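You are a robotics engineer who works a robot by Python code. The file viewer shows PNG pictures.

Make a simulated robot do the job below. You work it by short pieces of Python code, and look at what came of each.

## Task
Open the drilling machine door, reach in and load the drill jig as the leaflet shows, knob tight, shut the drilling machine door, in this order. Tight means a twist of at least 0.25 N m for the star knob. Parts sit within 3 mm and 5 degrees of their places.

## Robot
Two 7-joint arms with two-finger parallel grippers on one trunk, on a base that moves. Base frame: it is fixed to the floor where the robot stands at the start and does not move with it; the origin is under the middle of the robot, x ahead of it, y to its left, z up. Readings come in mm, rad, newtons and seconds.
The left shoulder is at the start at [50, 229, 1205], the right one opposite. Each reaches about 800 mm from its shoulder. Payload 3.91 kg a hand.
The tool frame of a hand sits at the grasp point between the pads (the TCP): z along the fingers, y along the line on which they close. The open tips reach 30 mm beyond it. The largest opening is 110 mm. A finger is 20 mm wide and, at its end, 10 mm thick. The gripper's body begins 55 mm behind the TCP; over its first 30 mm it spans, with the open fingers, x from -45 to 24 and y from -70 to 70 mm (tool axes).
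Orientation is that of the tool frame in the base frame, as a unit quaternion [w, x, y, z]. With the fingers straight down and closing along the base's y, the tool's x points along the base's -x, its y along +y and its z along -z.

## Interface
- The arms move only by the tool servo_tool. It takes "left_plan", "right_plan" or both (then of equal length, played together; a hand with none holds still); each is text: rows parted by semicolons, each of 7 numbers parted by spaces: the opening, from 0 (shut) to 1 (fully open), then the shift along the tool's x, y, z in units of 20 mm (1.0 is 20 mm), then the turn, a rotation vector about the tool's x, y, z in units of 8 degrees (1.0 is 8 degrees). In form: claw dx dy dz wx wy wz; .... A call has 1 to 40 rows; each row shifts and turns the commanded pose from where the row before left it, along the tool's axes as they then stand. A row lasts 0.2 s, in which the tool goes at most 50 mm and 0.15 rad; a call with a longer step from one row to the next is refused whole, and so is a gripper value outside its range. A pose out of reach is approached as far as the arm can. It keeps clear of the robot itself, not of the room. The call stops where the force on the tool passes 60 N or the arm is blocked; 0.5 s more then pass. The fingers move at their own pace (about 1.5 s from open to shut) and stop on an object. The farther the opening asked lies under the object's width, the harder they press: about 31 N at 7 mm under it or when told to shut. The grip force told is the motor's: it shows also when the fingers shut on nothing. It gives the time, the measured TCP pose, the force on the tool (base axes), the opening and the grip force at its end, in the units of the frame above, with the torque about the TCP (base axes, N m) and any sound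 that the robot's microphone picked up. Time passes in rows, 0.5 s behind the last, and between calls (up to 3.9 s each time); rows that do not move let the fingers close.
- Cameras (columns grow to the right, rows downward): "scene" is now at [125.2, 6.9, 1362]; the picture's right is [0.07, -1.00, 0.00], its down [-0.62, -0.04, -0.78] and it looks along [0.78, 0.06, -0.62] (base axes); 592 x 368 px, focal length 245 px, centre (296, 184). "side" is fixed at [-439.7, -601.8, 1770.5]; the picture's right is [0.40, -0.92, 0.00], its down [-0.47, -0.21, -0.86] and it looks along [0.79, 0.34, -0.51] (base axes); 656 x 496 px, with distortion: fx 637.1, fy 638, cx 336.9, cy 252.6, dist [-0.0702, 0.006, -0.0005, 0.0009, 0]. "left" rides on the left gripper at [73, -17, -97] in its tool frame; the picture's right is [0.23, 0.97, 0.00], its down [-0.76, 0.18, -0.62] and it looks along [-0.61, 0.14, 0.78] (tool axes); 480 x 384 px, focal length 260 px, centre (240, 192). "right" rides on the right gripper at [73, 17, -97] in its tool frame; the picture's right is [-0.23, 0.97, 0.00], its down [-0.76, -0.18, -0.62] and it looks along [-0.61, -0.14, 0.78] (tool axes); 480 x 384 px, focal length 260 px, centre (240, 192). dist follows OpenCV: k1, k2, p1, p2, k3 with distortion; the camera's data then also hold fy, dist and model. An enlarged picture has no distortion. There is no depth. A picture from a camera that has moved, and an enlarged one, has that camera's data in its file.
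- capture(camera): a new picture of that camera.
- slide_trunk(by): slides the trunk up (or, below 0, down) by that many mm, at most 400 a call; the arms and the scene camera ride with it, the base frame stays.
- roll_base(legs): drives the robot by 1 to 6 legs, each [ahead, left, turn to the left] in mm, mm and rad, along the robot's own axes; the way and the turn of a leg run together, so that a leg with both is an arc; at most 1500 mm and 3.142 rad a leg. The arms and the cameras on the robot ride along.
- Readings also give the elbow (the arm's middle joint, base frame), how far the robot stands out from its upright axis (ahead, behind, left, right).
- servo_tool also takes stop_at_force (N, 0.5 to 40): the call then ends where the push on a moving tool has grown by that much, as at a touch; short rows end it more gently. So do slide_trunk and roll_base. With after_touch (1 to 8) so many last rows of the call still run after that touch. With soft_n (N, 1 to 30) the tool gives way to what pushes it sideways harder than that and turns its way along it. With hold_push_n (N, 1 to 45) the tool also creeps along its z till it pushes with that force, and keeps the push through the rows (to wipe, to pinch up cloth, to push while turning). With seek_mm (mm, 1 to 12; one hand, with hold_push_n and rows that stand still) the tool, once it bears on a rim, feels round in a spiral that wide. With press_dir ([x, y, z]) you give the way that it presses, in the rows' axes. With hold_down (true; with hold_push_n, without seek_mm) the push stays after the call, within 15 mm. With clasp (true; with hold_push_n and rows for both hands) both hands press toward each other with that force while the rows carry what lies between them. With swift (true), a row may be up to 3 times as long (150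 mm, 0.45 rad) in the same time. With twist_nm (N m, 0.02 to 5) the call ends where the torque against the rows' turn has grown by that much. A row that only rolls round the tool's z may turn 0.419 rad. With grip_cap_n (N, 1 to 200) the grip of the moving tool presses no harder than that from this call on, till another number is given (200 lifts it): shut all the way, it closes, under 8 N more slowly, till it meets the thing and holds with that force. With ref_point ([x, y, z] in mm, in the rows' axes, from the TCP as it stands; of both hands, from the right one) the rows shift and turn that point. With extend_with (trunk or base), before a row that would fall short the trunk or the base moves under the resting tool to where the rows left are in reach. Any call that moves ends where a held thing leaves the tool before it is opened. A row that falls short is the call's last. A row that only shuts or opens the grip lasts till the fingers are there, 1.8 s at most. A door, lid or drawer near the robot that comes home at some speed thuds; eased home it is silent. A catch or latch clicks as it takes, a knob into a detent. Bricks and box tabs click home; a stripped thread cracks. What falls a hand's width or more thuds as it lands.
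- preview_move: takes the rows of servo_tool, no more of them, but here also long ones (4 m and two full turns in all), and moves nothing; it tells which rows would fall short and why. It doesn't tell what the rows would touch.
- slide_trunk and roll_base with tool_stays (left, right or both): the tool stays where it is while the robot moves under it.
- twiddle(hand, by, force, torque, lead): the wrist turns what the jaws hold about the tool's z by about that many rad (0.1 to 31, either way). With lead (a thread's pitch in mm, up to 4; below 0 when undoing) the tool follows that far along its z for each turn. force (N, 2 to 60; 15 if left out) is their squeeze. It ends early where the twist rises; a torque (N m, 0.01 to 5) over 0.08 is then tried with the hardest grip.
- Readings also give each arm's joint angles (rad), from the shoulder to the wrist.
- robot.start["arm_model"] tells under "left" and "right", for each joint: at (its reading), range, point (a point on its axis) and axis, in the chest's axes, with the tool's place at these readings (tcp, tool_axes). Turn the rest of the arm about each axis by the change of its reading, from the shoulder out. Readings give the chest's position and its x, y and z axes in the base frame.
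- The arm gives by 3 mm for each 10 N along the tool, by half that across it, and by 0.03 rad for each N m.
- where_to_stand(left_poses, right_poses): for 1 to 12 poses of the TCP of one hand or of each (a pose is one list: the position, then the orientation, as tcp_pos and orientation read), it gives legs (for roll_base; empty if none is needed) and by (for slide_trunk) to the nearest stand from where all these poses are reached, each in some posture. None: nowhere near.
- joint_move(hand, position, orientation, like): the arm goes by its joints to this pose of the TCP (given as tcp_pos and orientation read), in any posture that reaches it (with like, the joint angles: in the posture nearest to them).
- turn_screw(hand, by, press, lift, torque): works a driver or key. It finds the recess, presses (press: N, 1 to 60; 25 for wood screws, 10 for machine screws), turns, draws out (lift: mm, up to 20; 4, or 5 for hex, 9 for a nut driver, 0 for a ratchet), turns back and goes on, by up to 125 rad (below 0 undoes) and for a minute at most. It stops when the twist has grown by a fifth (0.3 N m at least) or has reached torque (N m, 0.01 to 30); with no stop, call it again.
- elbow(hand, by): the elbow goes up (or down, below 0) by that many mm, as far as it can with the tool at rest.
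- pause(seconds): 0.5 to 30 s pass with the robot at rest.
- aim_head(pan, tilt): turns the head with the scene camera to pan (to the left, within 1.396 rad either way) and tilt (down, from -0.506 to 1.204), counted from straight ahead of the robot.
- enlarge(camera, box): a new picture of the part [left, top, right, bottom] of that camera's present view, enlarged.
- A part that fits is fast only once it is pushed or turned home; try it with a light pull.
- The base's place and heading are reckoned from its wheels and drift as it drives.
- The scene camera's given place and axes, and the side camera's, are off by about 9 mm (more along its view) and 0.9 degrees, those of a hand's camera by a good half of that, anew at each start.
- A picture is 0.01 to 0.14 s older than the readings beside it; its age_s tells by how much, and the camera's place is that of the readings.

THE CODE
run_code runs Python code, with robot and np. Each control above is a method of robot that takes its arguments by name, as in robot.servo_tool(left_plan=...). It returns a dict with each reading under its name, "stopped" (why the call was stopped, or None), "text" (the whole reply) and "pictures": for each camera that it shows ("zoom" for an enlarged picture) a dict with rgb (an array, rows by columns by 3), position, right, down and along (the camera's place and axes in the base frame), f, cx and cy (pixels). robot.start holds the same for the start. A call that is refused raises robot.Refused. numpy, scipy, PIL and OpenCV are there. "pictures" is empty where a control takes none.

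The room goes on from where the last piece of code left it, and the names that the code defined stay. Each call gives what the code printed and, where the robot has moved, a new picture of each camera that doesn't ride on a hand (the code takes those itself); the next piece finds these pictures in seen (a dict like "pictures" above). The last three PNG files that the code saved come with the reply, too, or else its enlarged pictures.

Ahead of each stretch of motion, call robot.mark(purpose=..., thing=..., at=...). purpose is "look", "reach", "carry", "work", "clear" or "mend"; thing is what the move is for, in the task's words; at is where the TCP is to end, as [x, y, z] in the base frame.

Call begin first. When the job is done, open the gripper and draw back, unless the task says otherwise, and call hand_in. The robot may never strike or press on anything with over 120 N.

Request:
begin()

```text
The code runs in /workdir/runs/start0.
clock: 0.0
left_tcp_pos: [380.8, 171.3, 1241.3]
left_orientation: [0.0, -0.002, 1.0, 0.0]
left_wrist_force: [-1.1, 0.4, 0.5]
left_wrist_torque: [0.01, -0.01, -0.02]
left_width: 109.9
left_grasp_force: 0.0
left_joint angles: [2.044, 0.745, -1.408, 1.829, 2.058, -1.925, 1.204]
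left_elbow: [263.6, 425.9, 1320.0]
right_tcp_pos: [309.3, -168.6, 1292.9]
right_orientation: [0.0, 0.001, 1.0, 0.001]
right_wrist_force: [-0.8, 1.1, 0.1]
right_wrist_torque: [-0.01, -0.01, -0.02]
right_width: 109.7
right_grasp_force: 0.0
right_joint angles: [2.168, 0.754, -1.295, 1.908, -0.869, 2.011, -1.759]
right_elbow: [246.6, -427.3, 1345.8]
trunk travel left (down, up): [-425.0, 78.0]
robot x, y, heading: [0.0, 1.1, 0.005]
stands out: [425.0, 295.0, 489.0, 493.0]
chest position: [-0.1, -0.5, 1204.5]
chest axes: [[1.0, 0.0, 0.0], [0.0, 1.0, 0.0], [0.0, 0.0, 1.0]]
head pan, tilt: [0.072, 0.67]
at 0 s; pictures: scene, side
```

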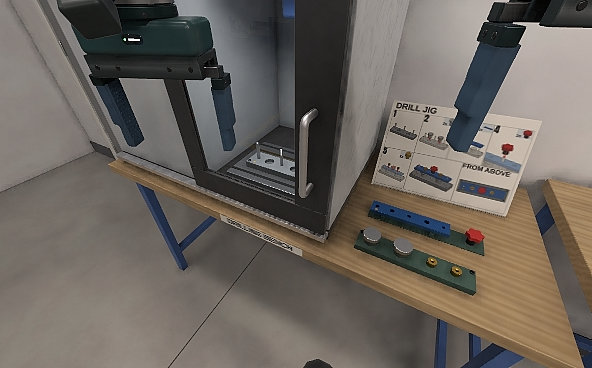

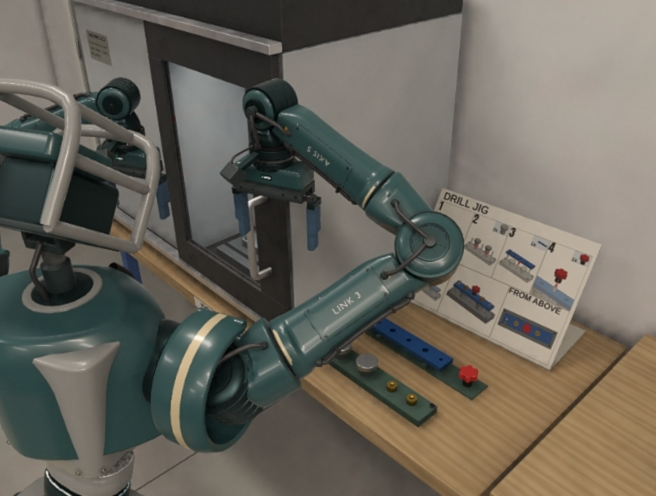

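```python
from PIL import Image
import cv2, json
def save(p, name, scale=1):
    im = Image.fromarray(p['rgb'])
    if scale!=1: im = im.resize((int(im.width*scale), int(im.height*scale)), Image.LANCZOS)
    im.save(name)
print(robot.start.keys())
print(robot.start['arm_model'])
z1 = robot.enlarge(camera='scene', box=[365,90,550,220])
save(z1['pictures']['zoom'],'z1.png')
z2 = robot.enlarge(camera='side', box=[410,180,610,375])
save(z2['pictures']['zoom'],'z2.png')
z3 = robot.enlarge(camera='scene', box=[345,190,500,300])
save(z3['pictures']['zoom'],'z3.png')
print({k:v for k,v in z1['pictures']['zoom'].items() if k!='rgb'}, z1['pictures']['zoom']['rgb'].shape)
print(z1['text'])
```

```text
dict_keys(['stopped', 'text', 'clock', 'left_tcp_pos', 'left_orientation', 'left_wrist_force', 'left_wrist_torque', 'left_width', 'left_grasp_force', 'left_joint angles', 'left_elbow', 'right_tcp_pos', 'right_orientation', 'right_wrist_force', 'right_wrist_torque', 'right_width', 'right_grasp_force', 'right_joint angles', 'right_elbow', 'trunk travel left (down, up)', 'robot x, y, heading', 'stands out', 'chest position', 'chest axes', 'head pan, tilt', 'pictures', 'arm_model'])
{'left': {'at': [2.0443, 0.7456, -1.40883, 1.82998, 2.05809, -1.92545, 1.20393], 'range': [[-1.15192, 2.96706], [-0.40143, 2.56563], [-2.56563, 2.56563], [0.03491, 2.51327], [-2.86234, 2.86234], [-2.00713, 2.00713], [-3.00197, 3.00197]], 'point': [[50.0, 164.6, 0.0], [50.0, 229.0, 0.0], [110.8, 292.1, 31.2], [263.1, 424.8, 112.8], [310.8, 350.2, 155.0], [379.7, 171.8, 226.0], [379.7, 171.8, 171.0]], 'axis': [[0.0, -1.0, 0.0], [-0.456, 0.0, 0.89], [-0.6538, -0.6784, -0.335], [0.5474, -0.1185, -0.8284], [-0.3374, 0.8747, -0.348], [-0.933, -0.3598, 0.0001], [-0.0002, 0.0007, 1.0]], 'slides': [False, False, False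, False, False, False, False], 'tcp': [379.7, 171.7, 36.0], 'tool_axes': [[-1.0, -0.0012, -0.0002], [-0.0012, 1.0, -0.0007], [0.0002, -0.0007, -1.0]]}, 'right': {'at': [2.16787, 0.75468, -1.29451, 1.90799, -0.869, 2.00992, -1.75859], 'range': [[-1.15192, 2.96706], [-0.40143, 2.56563], [-2.56563, 2.56563], [0.03491, 2.51327], [-2.86234, 2.86234], [-2.00713, 2.00713], [-3.00197, 3.00197]], 'point': [[50.0, -164.6, 0.0], [50.0, -229.0, 0.0], [106.0, -292.7, 38.1], [244.6, -427.3, 138.9], [274.9, -350.4, 191.5], [309.7, -169.2, 278.7], [309.7, -169.1, 223.7]], 'axis': [[0.0, -1.0, 0.0], [0.5622, 0.0, -0.827], [0.6025, -0.685, 0.4095], [-0.6954, -0.1987, 0.6906], [0.1703, 0.8881, 0.427], [-0.9821, 0.1883, 0.0001], [0.0003, 0.002, -1.0]], 'slides': [False, False, False, False, False, False, False], 'tcp': [309.7, -168.8, 88.7], 'tool_axes': [[-1.0, 0.0016, -0.0003], [0.0016, 1.0, 0.002], [0.0003, 0.002, -1.0]]}}
{'position': array([ 125.2,    6.9, 1362. ]), 'right': array([ 0.0722, -0.9974,  0.    ]), 'down': array([-0.6194, -0.0448, -0.7838]), 'along': array([ 0.7818,  0.0566, -0.621 ]), 'f': 694.4, 'cx': -161.2, 'cy': 266.1, 'age_s': 0.118} (368, 592, 3)
2.83 times; it has an f, cx and cy of its own
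at 0 s; pictures: z1.png, z2.png, z3.png
```

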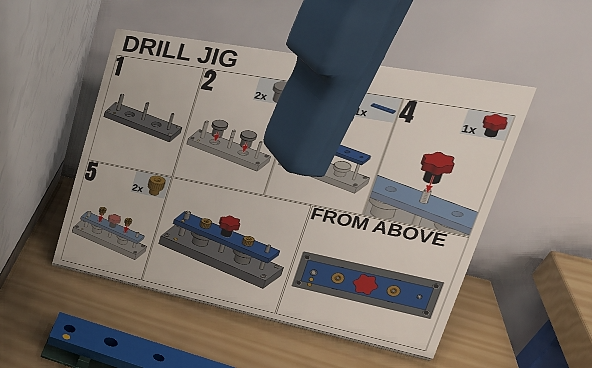

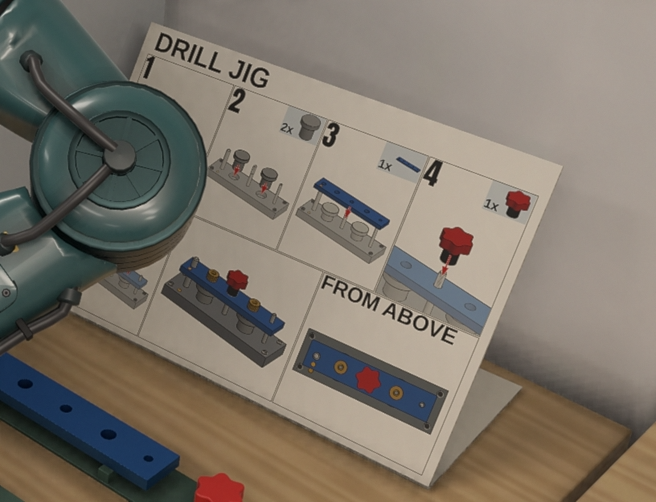

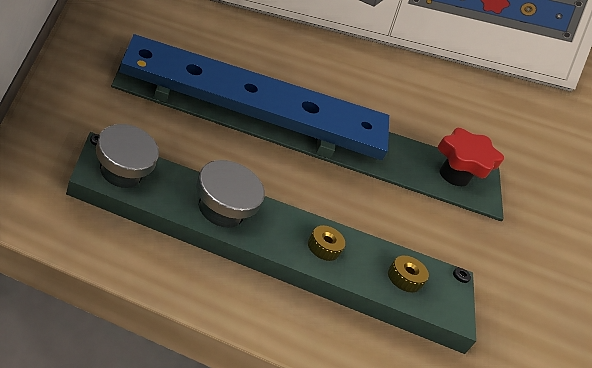

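```python
def zoom(cam, box, name, scale=1):
    z = robot.enlarge(camera=cam, box=box)['pictures']['zoom']
    save(z,name,scale)
    return z
Z={}
Z['a']=zoom('scene',[450,165,520,210],'z1.png',1.6)
Z['b']=zoom('side',[490,275,570,355],'z2.png',1.4)
Z['c']=zoom('scene',[215,125,325,205],'z3.png',1.8)
```

```text
at 0 s; pictures: z1.png, z2.png, z3.png
```

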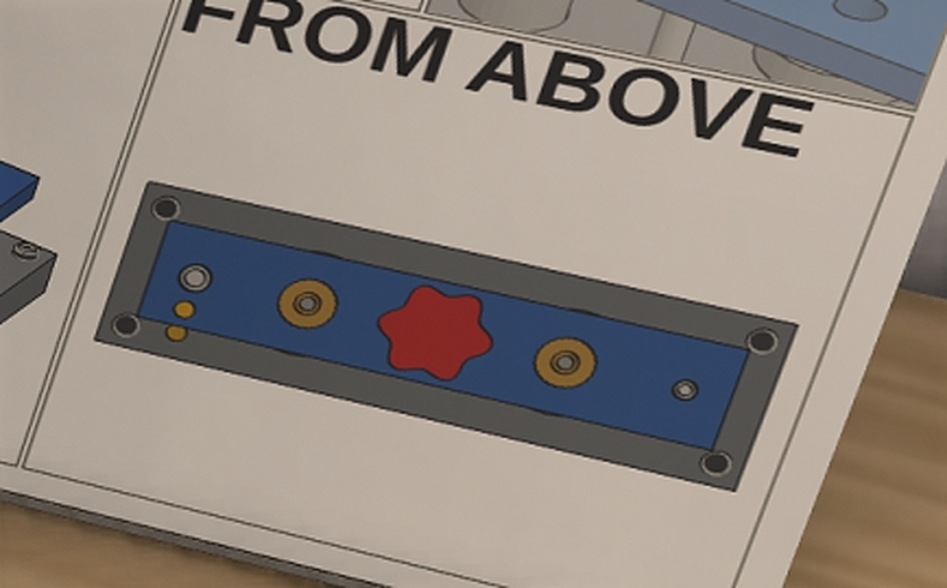

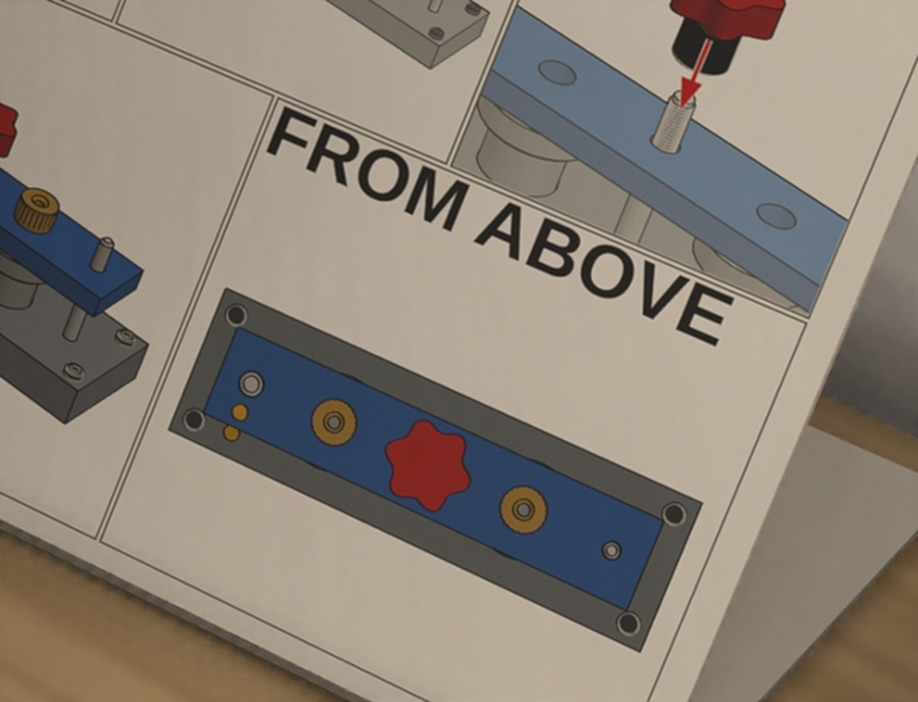

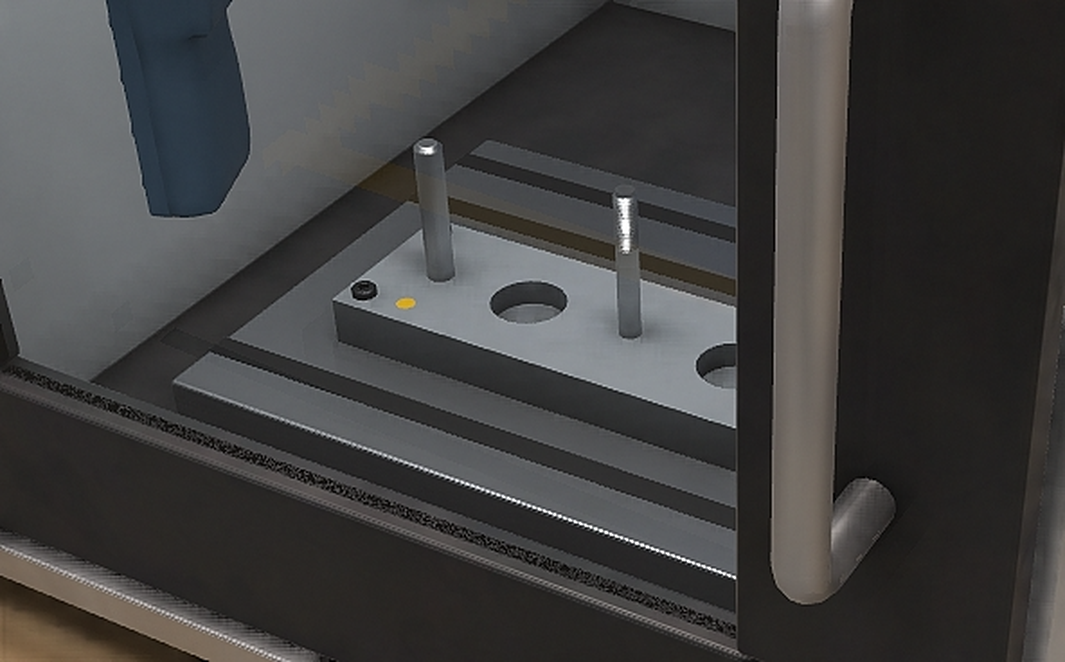

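```python
Z['d']=zoom('scene',[385,105,465,160],'z1.png',1.8)
Z['e']=zoom('scene',[372,142,462,200],'z2.png',1.8)
Z['f']=zoom('side',[440,230,590,340],'z3.png',1.6)
```

```text
at 0 s; pictures: z1.png, z2.png, z3.png
```

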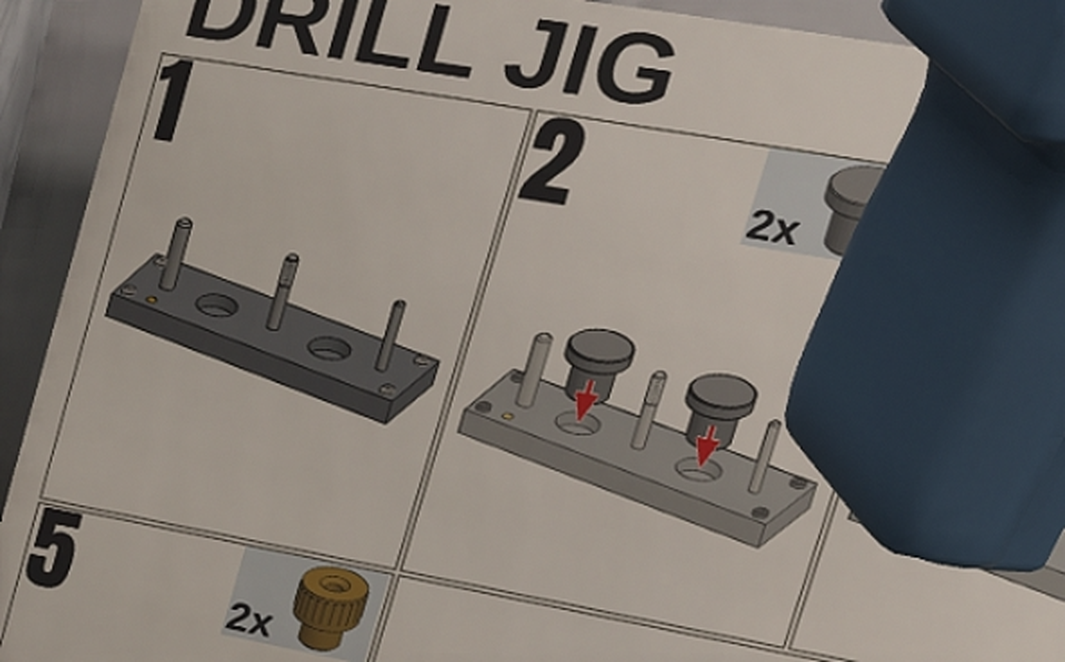

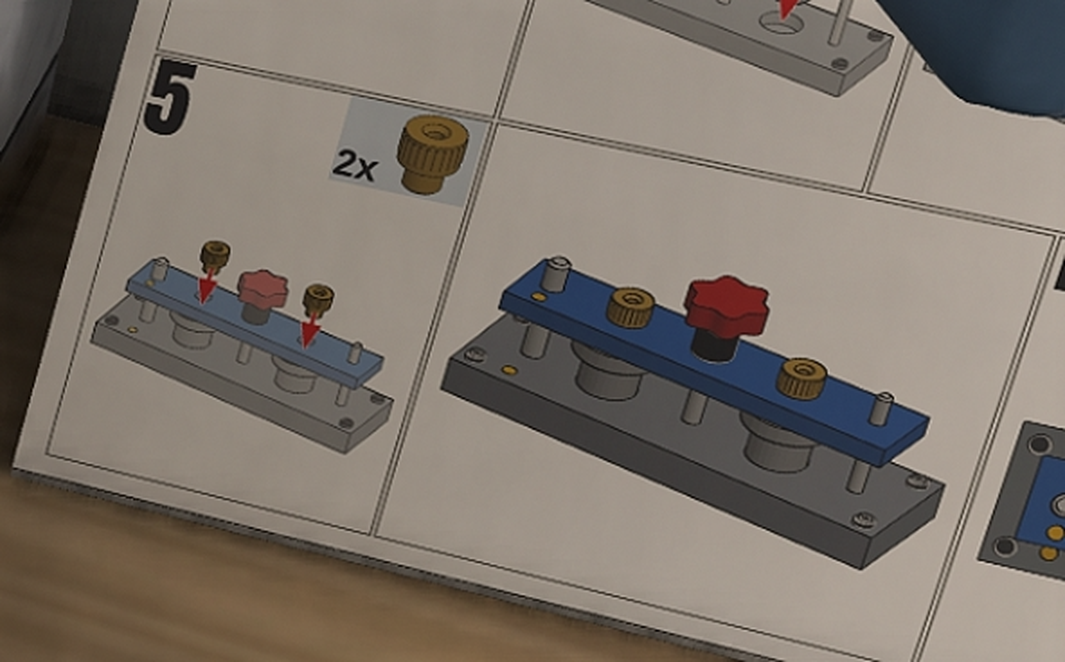

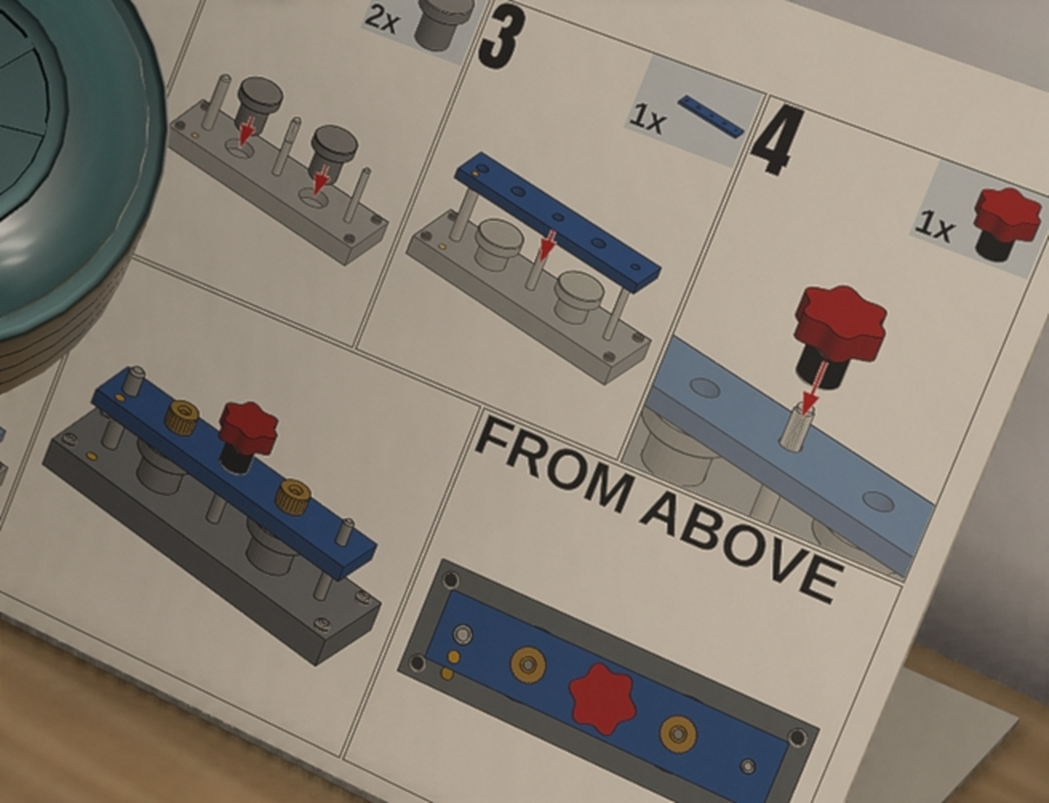

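```python
Z['g']=zoom('side',[60,10,330,330],'z1.png',1.6)
Z['h']=zoom('side',[70,20,130,80],'z2.png',1)
Z['i']=zoom('scene',[80,80,360,270],'z3.png',1.8)
```

```text
at 0 s; pictures: z1.png, z2.png, z3.png
```

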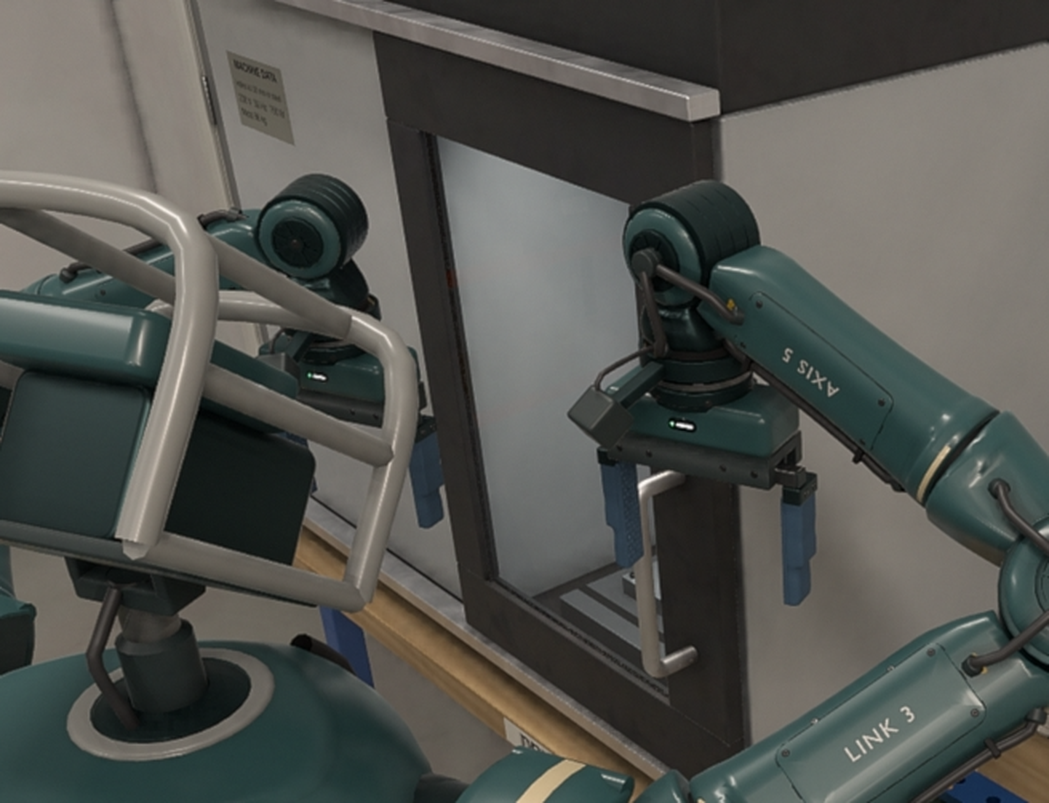

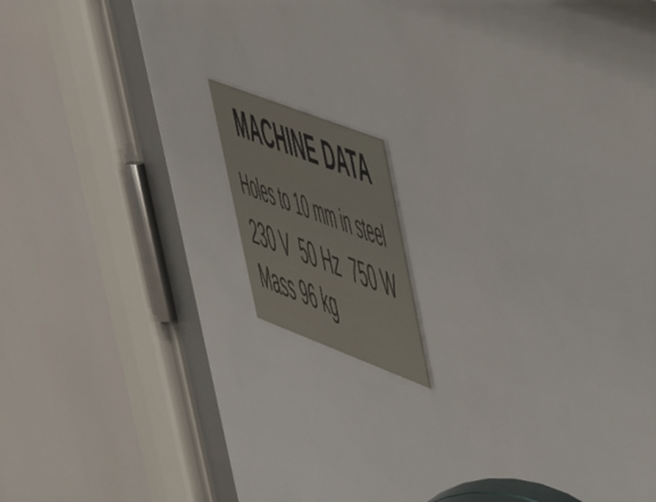

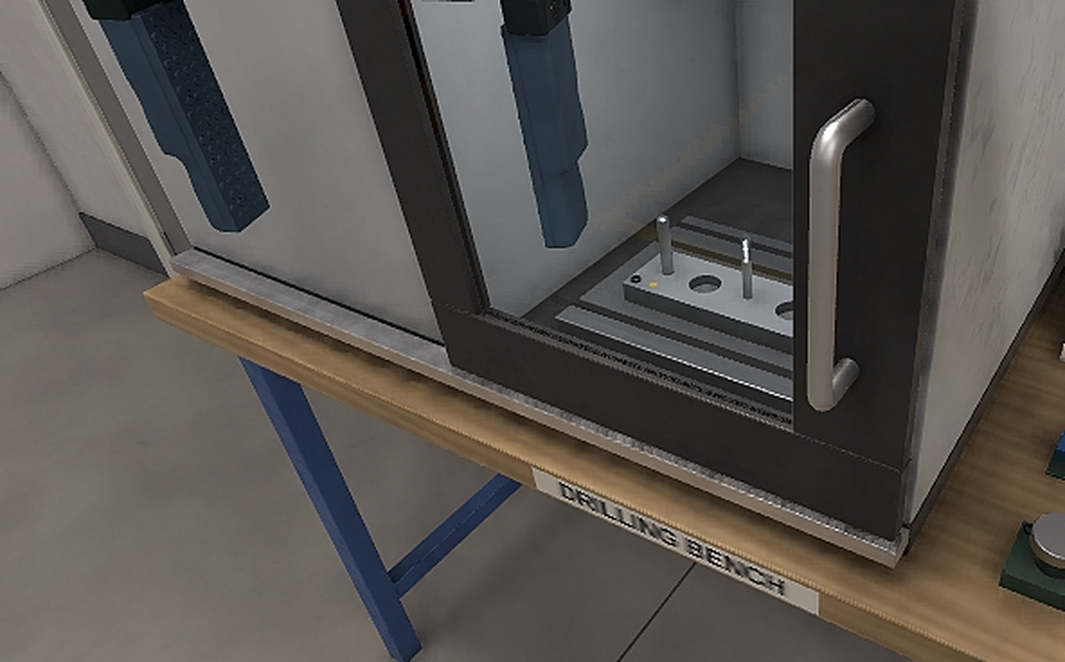

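```python
from scipy.spatial.transform import Rotation as Rot
from scipy.optimize import least_squares
np.set_printoptions(precision=3, suppress=True, linewidth=160)
def cap(cam,name=None,scale=1):
    p = robot.capture(camera=cam)['pictures'][cam]
    if name: save(p,name,scale)
    return p
L0=cap('left','l.png',2); R0=cap('right','r.png',2)
S0=cap('scene','s.png',2); D0=cap('side')
for p in (L0,R0,S0,D0): print({k:v for k,v in p.items() if k!='rgb'})
def ray(p,u,v):
    if 'dist' in p and p['dist'] is not None:
        K=np.array([[p['f'],0,p['cx']],[0,p.get('fy',p['f']),p['cy']],[0,0,1]])
        x,y=cv2.undistortPoints(np.array([[[u,v]]],float),K,np.array(p['dist'],float)).ravel()
    else:
        x=(u-p['cx'])/p['f']; y=(v-p['cy'])/p['f']
    d=np.array(p['along'])+x*np.array(p['right'])+y*np.array(p['down'])
    return np.array(p['position'],float), d/np.linalg.norm(d)
def proj(p,X):
    d=np.array(X,float)-p['position']
    x=d@p['right']/(d@p['along']); y=d@p['down']/(d@p['along'])
    if 'dist' in p and p['dist'] is not None:
        k1,k2,p1,p2,k3=p['dist']; r2=x*x+y*y; rad=1+k1*r2+k2*r2**2+k3*r2**3
        x,y=x*rad+2*p1*x*y+p2*(r2+2*x*x), y*rad+p1*(r2+2*y*y)+2*p2*x*y
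    return np.array([p['cx']+p['f']*x, p['cy']+p.get('fy',p['f'])*y])
def tri(rays):
    A=np.zeros((3,3)); b=np.zeros(3)
    for o,d in rays:
        M=np.eye(3)-np.outer(d,d); A+=M; b+=M@o
    X=np.linalg.solve(A,b)
    return X,[round(float(np.linalg.norm(np.cross(X-o,d))),1) for o,d in rays]
def onz(p,u,v,z):
    o,d=ray(p,u,v); return o+d*(z-o[2])/d[2]
```

```text
{'position': array([ 305.7,  154.9, 1339. ]), 'right': array([-0.227,  0.974, -0.002]), 'down': array([0.762, 0.179, 0.622]), 'along': array([ 0.606,  0.14 , -0.783]), 'f': 260.3, 'cx': 240.0, 'cy': 192.0, 'age_s': 0.097}
{'position': array([ 236.1, -150.9, 1391.6]), 'right': array([0.23 , 0.973, 0.002]), 'down': array([ 0.761, -0.181,  0.623]), 'along': array([ 0.606, -0.142, -0.783]), 'f': 260.3, 'cx': 240.0, 'cy': 192.0, 'age_s': 0.119}
{'position': array([ 125.2,    6.9, 1362. ]), 'right': array([ 0.072, -0.997,  0.   ]), 'down': array([-0.619, -0.045, -0.784]), 'along': array([ 0.782,  0.057, -0.621]), 'f': 245.3, 'cx': 296.0, 'cy': 184.0, 'age_s': 0.118}
{'position': array([-439.7, -601.8, 1770.5]), 'right': array([ 0.4  , -0.916,  0.   ]), 'down': array([-0.472, -0.206, -0.857]), 'along': array([ 0.786,  0.343, -0.515]), 'f': 637.1, 'cx': 336.9, 'cy': 252.6, 'fy': 638.0, 'dist': array([-0.07 ,  0.006, -0.001,  0.001,  0.   ]), 'model': 'radial', 'age_s': 0.1}
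at 0 s; pictures: l.png, r.png, s.png
```

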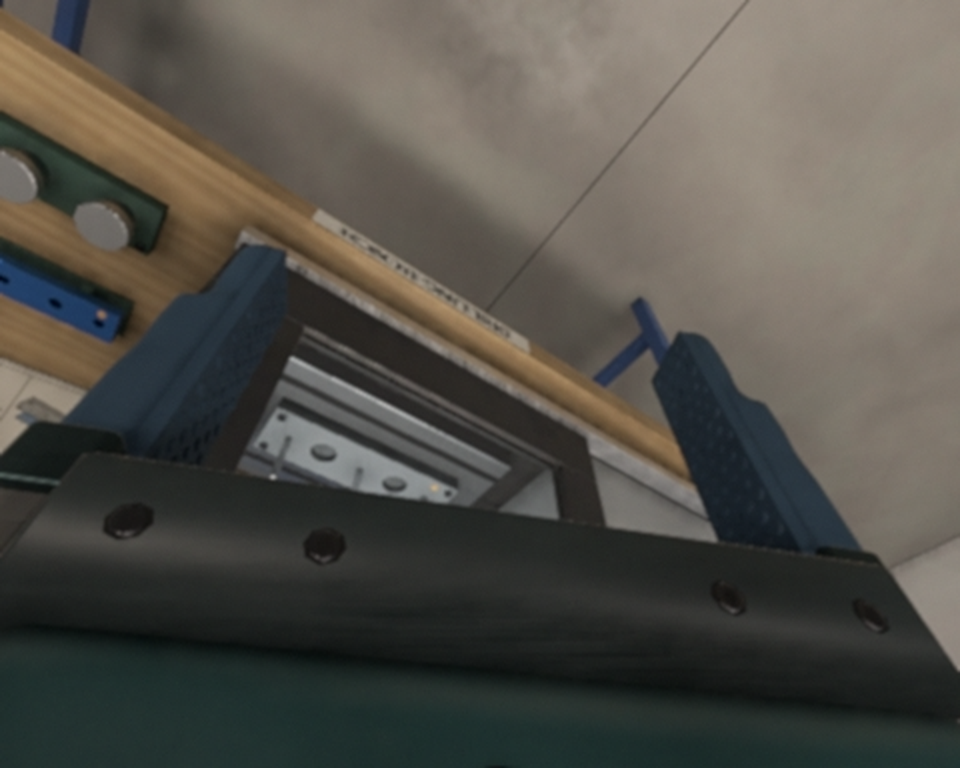

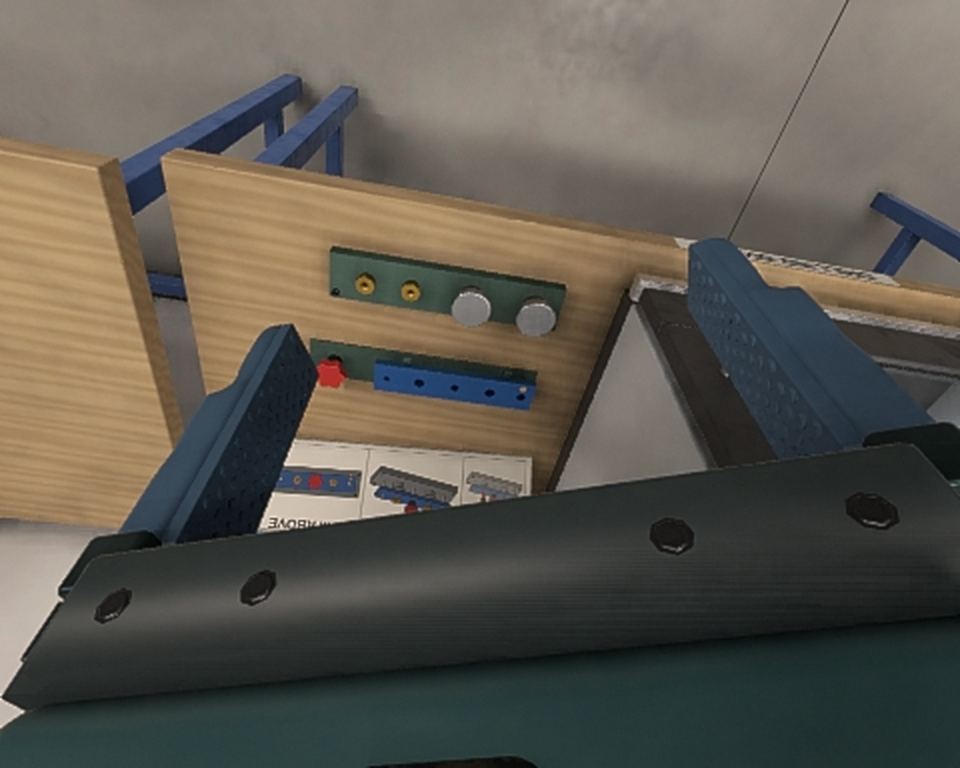

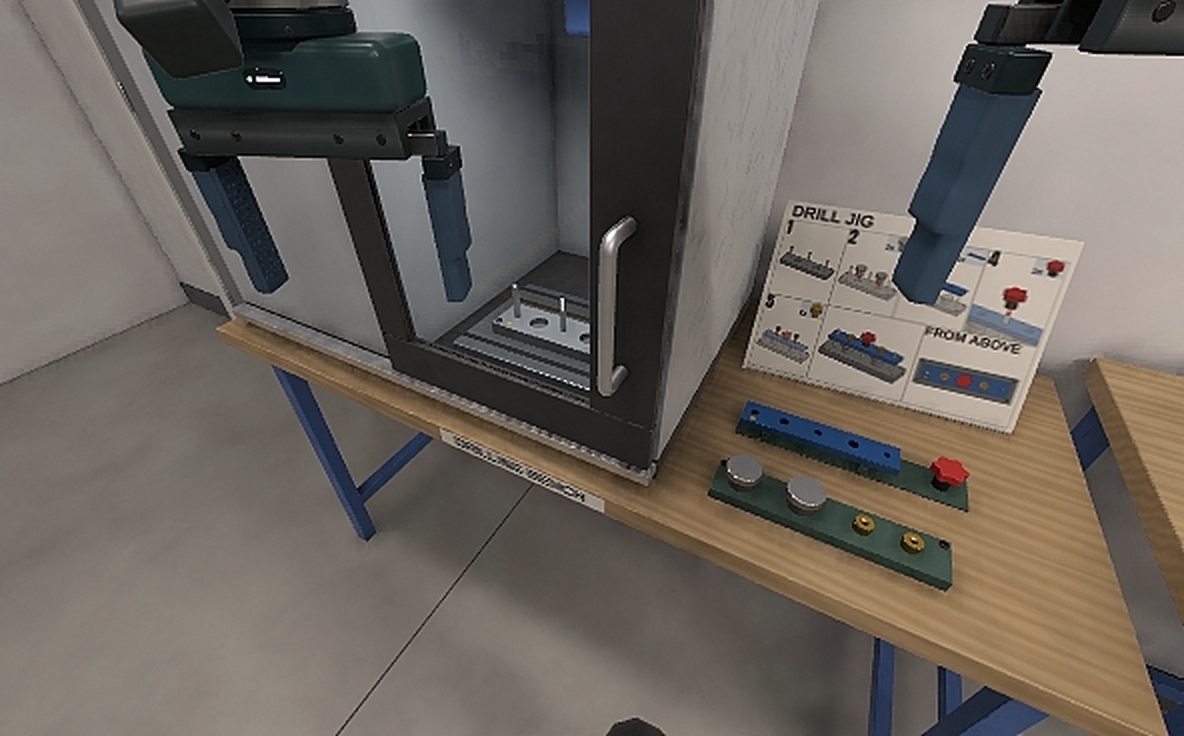

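```python
Z['r1']=zoom('right',[140,110,290,220],'z1.png',2)
Z['d1']=zoom('side',[320,310,500,440],'z2.png',1.5)
Z['s1']=zoom('scene',[345,190,500,300],'z3.png',2)
```

```text
at 0 s; pictures: z1.png, z2.png, z3.png
```

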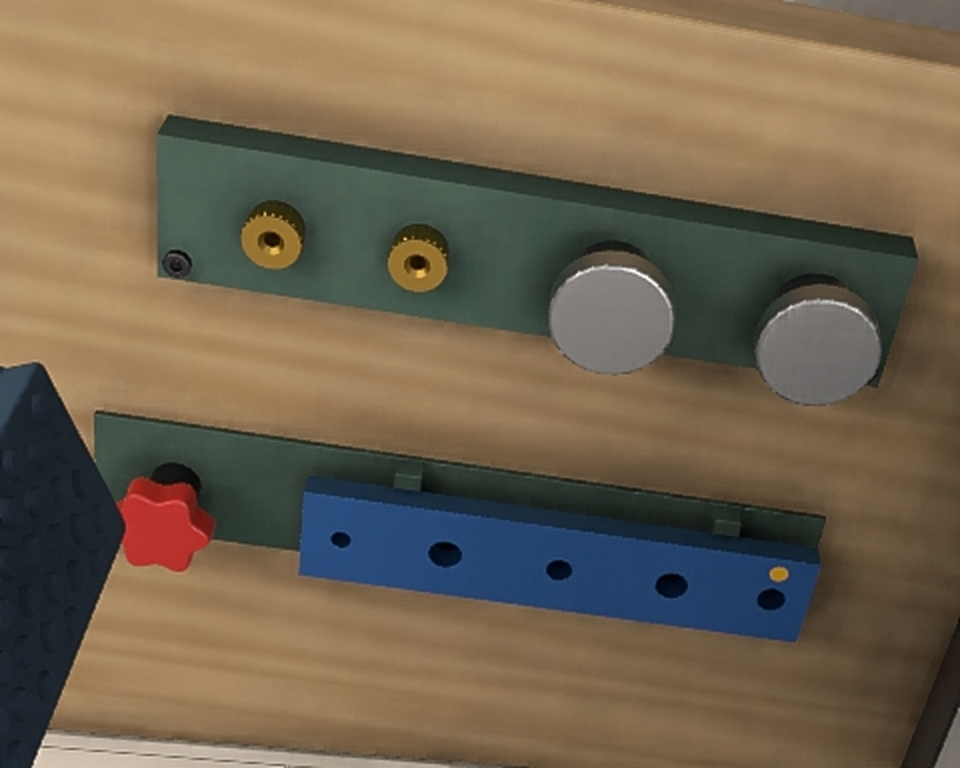

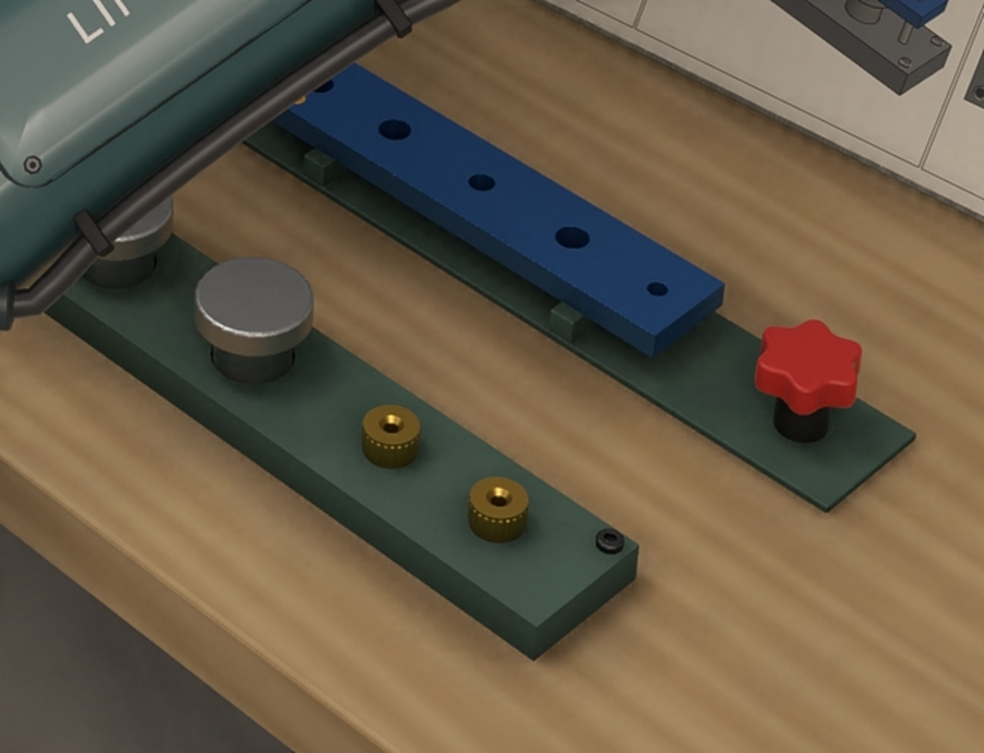

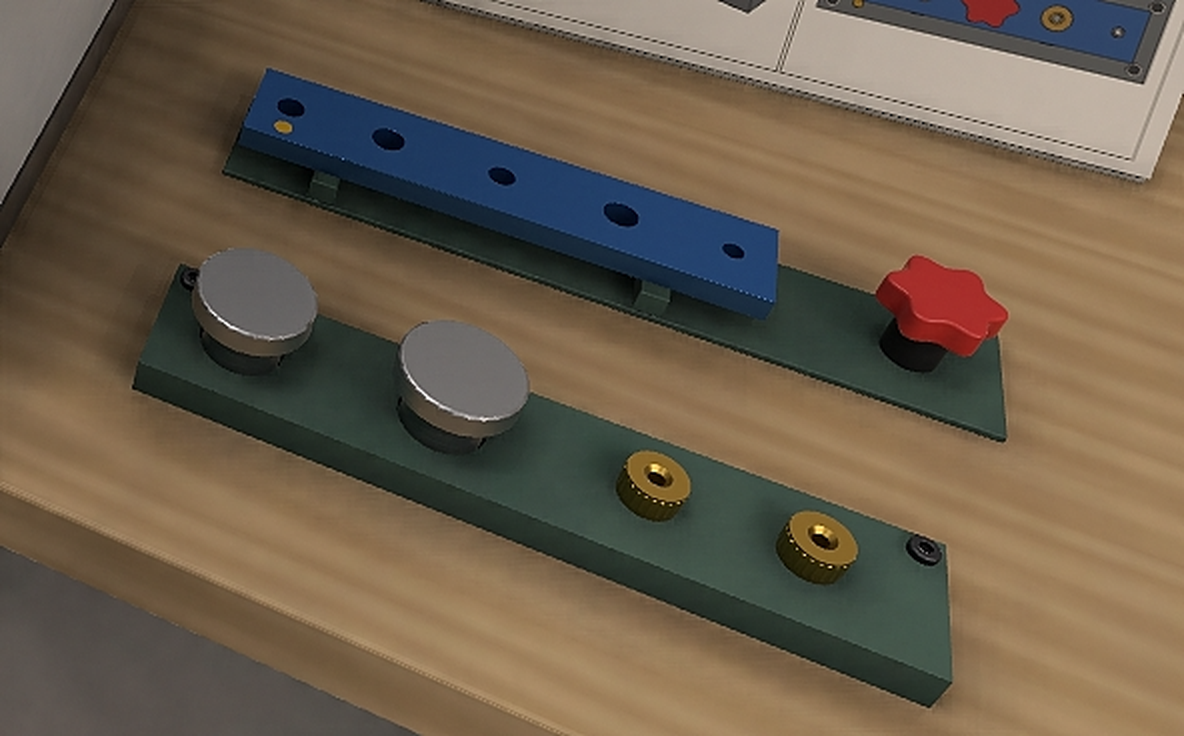

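```python
Z['l1']=zoom('left',[115,165,265,265],'z1.png',2)
Z['d2']=zoom('side',[200,180,320,320],'z2.png',1.5)
Z['l2']=zoom('left',[0,45,160,185],'z3.png',2)
```

```text
at 0 s; pictures: z1.png, z2.png, z3.png
```

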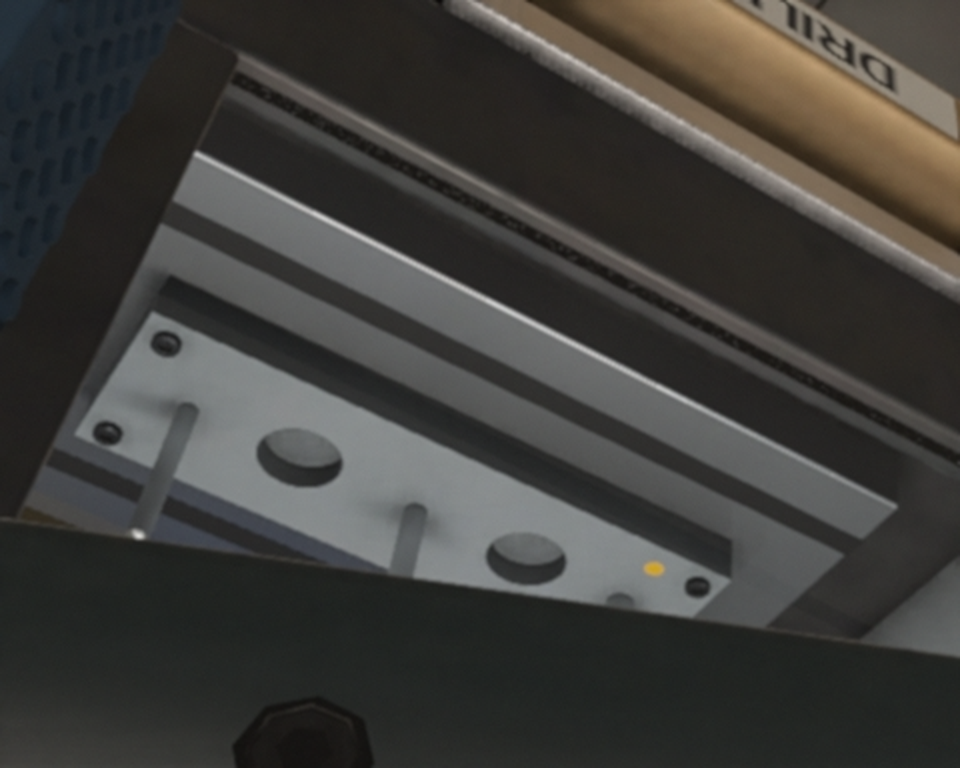

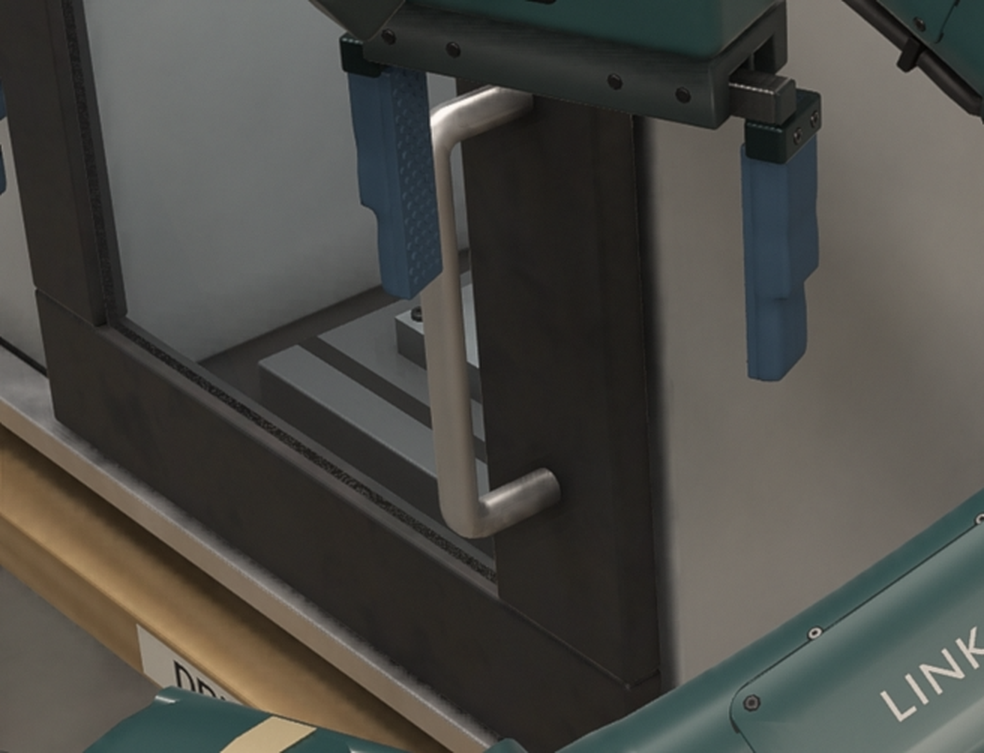

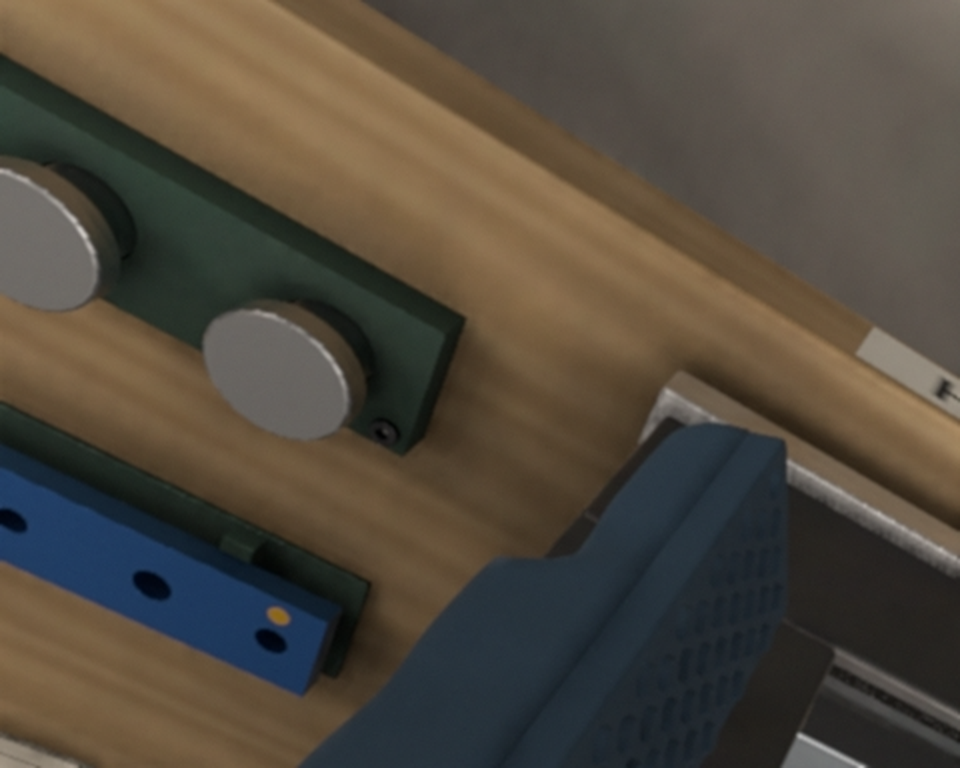

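```python
obs=[]
def add(key,cam,scale,d):
    for n,(u,v) in d.items(): obs.append((n,cam,Z[key],u/scale,v/scale))
add('r1','right',2,dict(A=(771,599),dot=(779,574),B=(671,586),C=(559,570),D=(445,554),E=(341,540),b2=(272,240),b1=(418,263),k1=(818,348),k2=(611,318),knob=(165,528),scR=(177,264),tFR=(158,133),tFRb=(168,115),tFL=(917,257),tFLb=(912,238),pFR=(303,492),pBR=(300,574),pBL=(796,641),pFL=(820,565)))
add('d1','side',1.5,dict(B=(394,129),C=(481,182),D=(572,237),E=(657,289),b1=(391,424),b2=(499,497),k2=(254,295),knob=(809,353),scR=(609,539),tFR=(535,626),tFRb=(534,660),pFR=(654,336),pBR=(724,284)))
add('s1','scene',2,dict(A=(290,107),dot=(283,127),B=(388,139),C=(502,176),D=(621,214),E=(733,251),b1=(657,476),b2=(822,539),k1=(257,293),k2=(465,370),knob=(943,297),scR=(924,548),tFR=(951,680),tFRb=(931,707),tFL=(137,361),tFLb=(133,388),pFR=(776,302),pBR=(778,231),pBL=(267,69),pFL=(245,125)))
add('l2','left',2,dict(A=(270,640),dot=(279,616),B=(152,585),C=(8,520),k1=(277,373),tFL=(446,333),tFLb=(465,319),pBL=(303,695),pFL=(329,622),wLR=(834,649),railR=(665,390)))
add('l1','left',2,dict(jdot=(654,569),jsc=(697,586),h1=(526,558),stb=(415,512),jFL=(731,577),TFL=(896,507),wLR=(237,53)))
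add('c','scene',1.8,dict(jdot=(405,303),jsc=(364,289),h1=(528,301),stb=(630,332),jFL=(333,298),TFL=(173,381),hb=(872,500)))
add('d2','side',1.5,dict(jsc=(417,313),jFL=(396,316),TFL=(258,362),wLR=(498,595),wLL=(105,325),hb=(547,487),hbc=(463,518),htc=(447,131),dBL=(55,417)))
add('i','scene',1.8,dict(wLR=(793,430),wLL=(474,313),hbc=(823,396),htc=(826,152),dBL=(450,364),railR=(895,551)))
cams=['left','right','scene','side']
sig={'left':(3,0.3),'right':(3,0.3),'scene':(5,0.55),'side':(5,0.55)}
def corr(p,c):
    q=dict(p); M=np.array([p['right'],p['down'],p['along']]).T
    M2=M@Rot.from_rotvec(np.radians(c[3:6])).as_matrix()
    q['position']=np.array(p['position'])+M@c[:3]
    q['right'],q['down'],q['along']=M2.T
    return q
names=sorted(set(o[0] for o in obs))
X0={n:tri([ray(o[2],o[3],o[4]) for o in obs if o[0]==n])[0] for n in names}
def res(x):
    C={c:x[6*i:6*i+6] for i,c in enumerate(cams)}
    P={n:x[24+3*i:27+3*i] for i,n in enumerate(names)}
    r=[]
    for n,c,p,u,v in obs: r+=list((proj(corr(p,C[c]),P[n])-[u,v])/0.8)
    for c in cams: r+=list(C[c][:3]/sig[c][0])+list(C[c][3:]/sig[c][1])
    for grp in (['A','dot','B','C','D','E','pFR','pBR','pBL','pFL'],['b1','b2'],['k1','k2'],['tFR','tFL'],['tFRb','tFLb'],['jdot','h1','jFL'],['wLR','wLL']):
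        m=np.mean([P[n][2] for n in grp]); r+=[(P[n][2]-m)/0.3 for n in grp]
    r+=list((P['hbc'][:2]-P['htc'][:2])/1.5)
    return np.array(r)
x0=np.concatenate([np.zeros(24)]+[X0[n] for n in names])
s=least_squares(res,x0,loss='soft_l1')
CC={c:s.x[6*i:6*i+6] for i,c in enumerate(cams)}
P={n:s.x[24+3*i:27+3*i] for i,n in enumerate(names)}
print(CC); print(np.sqrt(np.mean(s.fun**2)))
for n in names: print(n,P[n].round(1),X0[n].round(1))
for a,b in (('pFL','pFR'),('tFL','tFR'),('wLL','wLR'),('A','E'),('jFL','stb'),('h1','stb'),('k1','b2')):
    d=P[a]-P[b]; print(a,b,np.linalg.norm(d).round(1),np.degrees(np.arctan2(-d[0],d[1])).round(2))
```

```text
{'left': array([-1.268,  0.172,  0.246, -0.01 , -0.097,  0.278]), 'right': array([ 0.173,  3.348, -0.811,  0.016,  0.075, -0.42 ]), 'scene': array([-2.244,  2.725, -0.491,  0.429, -0.463, -0.773]), 'side': array([-2.897,  8.885,  0.051, -0.215, -0.121,  0.217])}
0.8606779847559419
A [ 712.3 -201.4  829.2] [ 717.4 -206.7  819.7]
B [ 694.8 -242.5  829.2] [ 694.2 -244.6  832.7]
C [ 675.1 -288.7  829.3] [ 674.  -290.4  833.3]
D [ 655.8 -334.5  829.2] [ 646.8 -335.7  840.8]
E [ 638.2 -375.8  829.2] [ 630.1 -376.5  839.7]
TFL [797.1 306.5 872. ] [798.4 302.  877.3]
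b1 [ 517.8 -302.8  830.7] [ 510.9 -303.1  843. ]
b2 [ 496.3 -353.5  830.7] [ 490.  -353.1  841.9]
dBL [748.4 401.4 843.4] [711.6 364.  883.5]
dot [ 698.8 -195.5  829.2] [ 704.1 -200.9  819.2]
h1 [837.3 161.8 894.1] [884.9 163.5 857.3]
hb [ 580.1   11.3 1000.2] [ 575.     3.7 1012.2]
hbc [ 545.7   30.6 1000.3] [ 535.4   19.8 1018.1]
htc [ 554.9   30.  1171.2] [ 557.9   24.7 1175. ]
jFL [832.1 244.5 894.1] [837.3 241.7 895.9]
jdot [831.7 213.3 894.1] [880.7 219.3 856.2]
jsc [832.  230.9 899.5] [838.  228.3 901. ]
k1 [ 576.6 -160.3  850.1] [ 578.3 -163.7  843.7]
k2 [ 546.1 -234.3  850.1] [ 538.2 -235.8  863.3]
knob [ 609.7 -443.8  840.6] [ 601.8 -443.2  850. ]
pBL [ 739.1 -194.4  829.2] [ 746.3 -200.6  817.7]
pBR [ 652.2 -399.9  829.1] [ 644.2 -400.6  839. ]
pFL [ 697.9 -177.1  829.2] [ 704.  -182.5  818.3]
pFR [ 610.2 -382.6  829.2] [ 602.4 -383.   839.9]
railR [557.3 -30.7 841.2] [569.  -37.6 821.4]
scR [ 502.1 -395.9  820.8] [ 495.9 -395.3  831.5]
stb [819.5 116.  893.7] [865.5 114.3 856.8]
tFL [ 564.3 -116.8  818. ] [ 566.  -119.6  811.5]
tFLb [ 564.9 -117.4  800.8] [ 566.1 -120.   795. ]
tFR [ 451.5 -382.8  818. ] [ 446.  -381.8  829.1]
tFRb [ 451.5 -383.5  800.8] [ 446.1 -382.4  811.9]
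wLL [727.3 344.4 922.5] [725.3 335.8 933.5]
wLR [598.8  51.  922.5] [601.   49.7 925.3]
pFL pFR 223.4 -23.12
tFL tFR 288.9 -22.98
wLL wLR 320.3 -23.64
A E 189.5 -23.01
jFL stb 129.1 -5.59
h1 stb 49.2 -21.17
k1 b2 210.1 -22.58
at 0 s; pictures: none, as the robot has not moved
```

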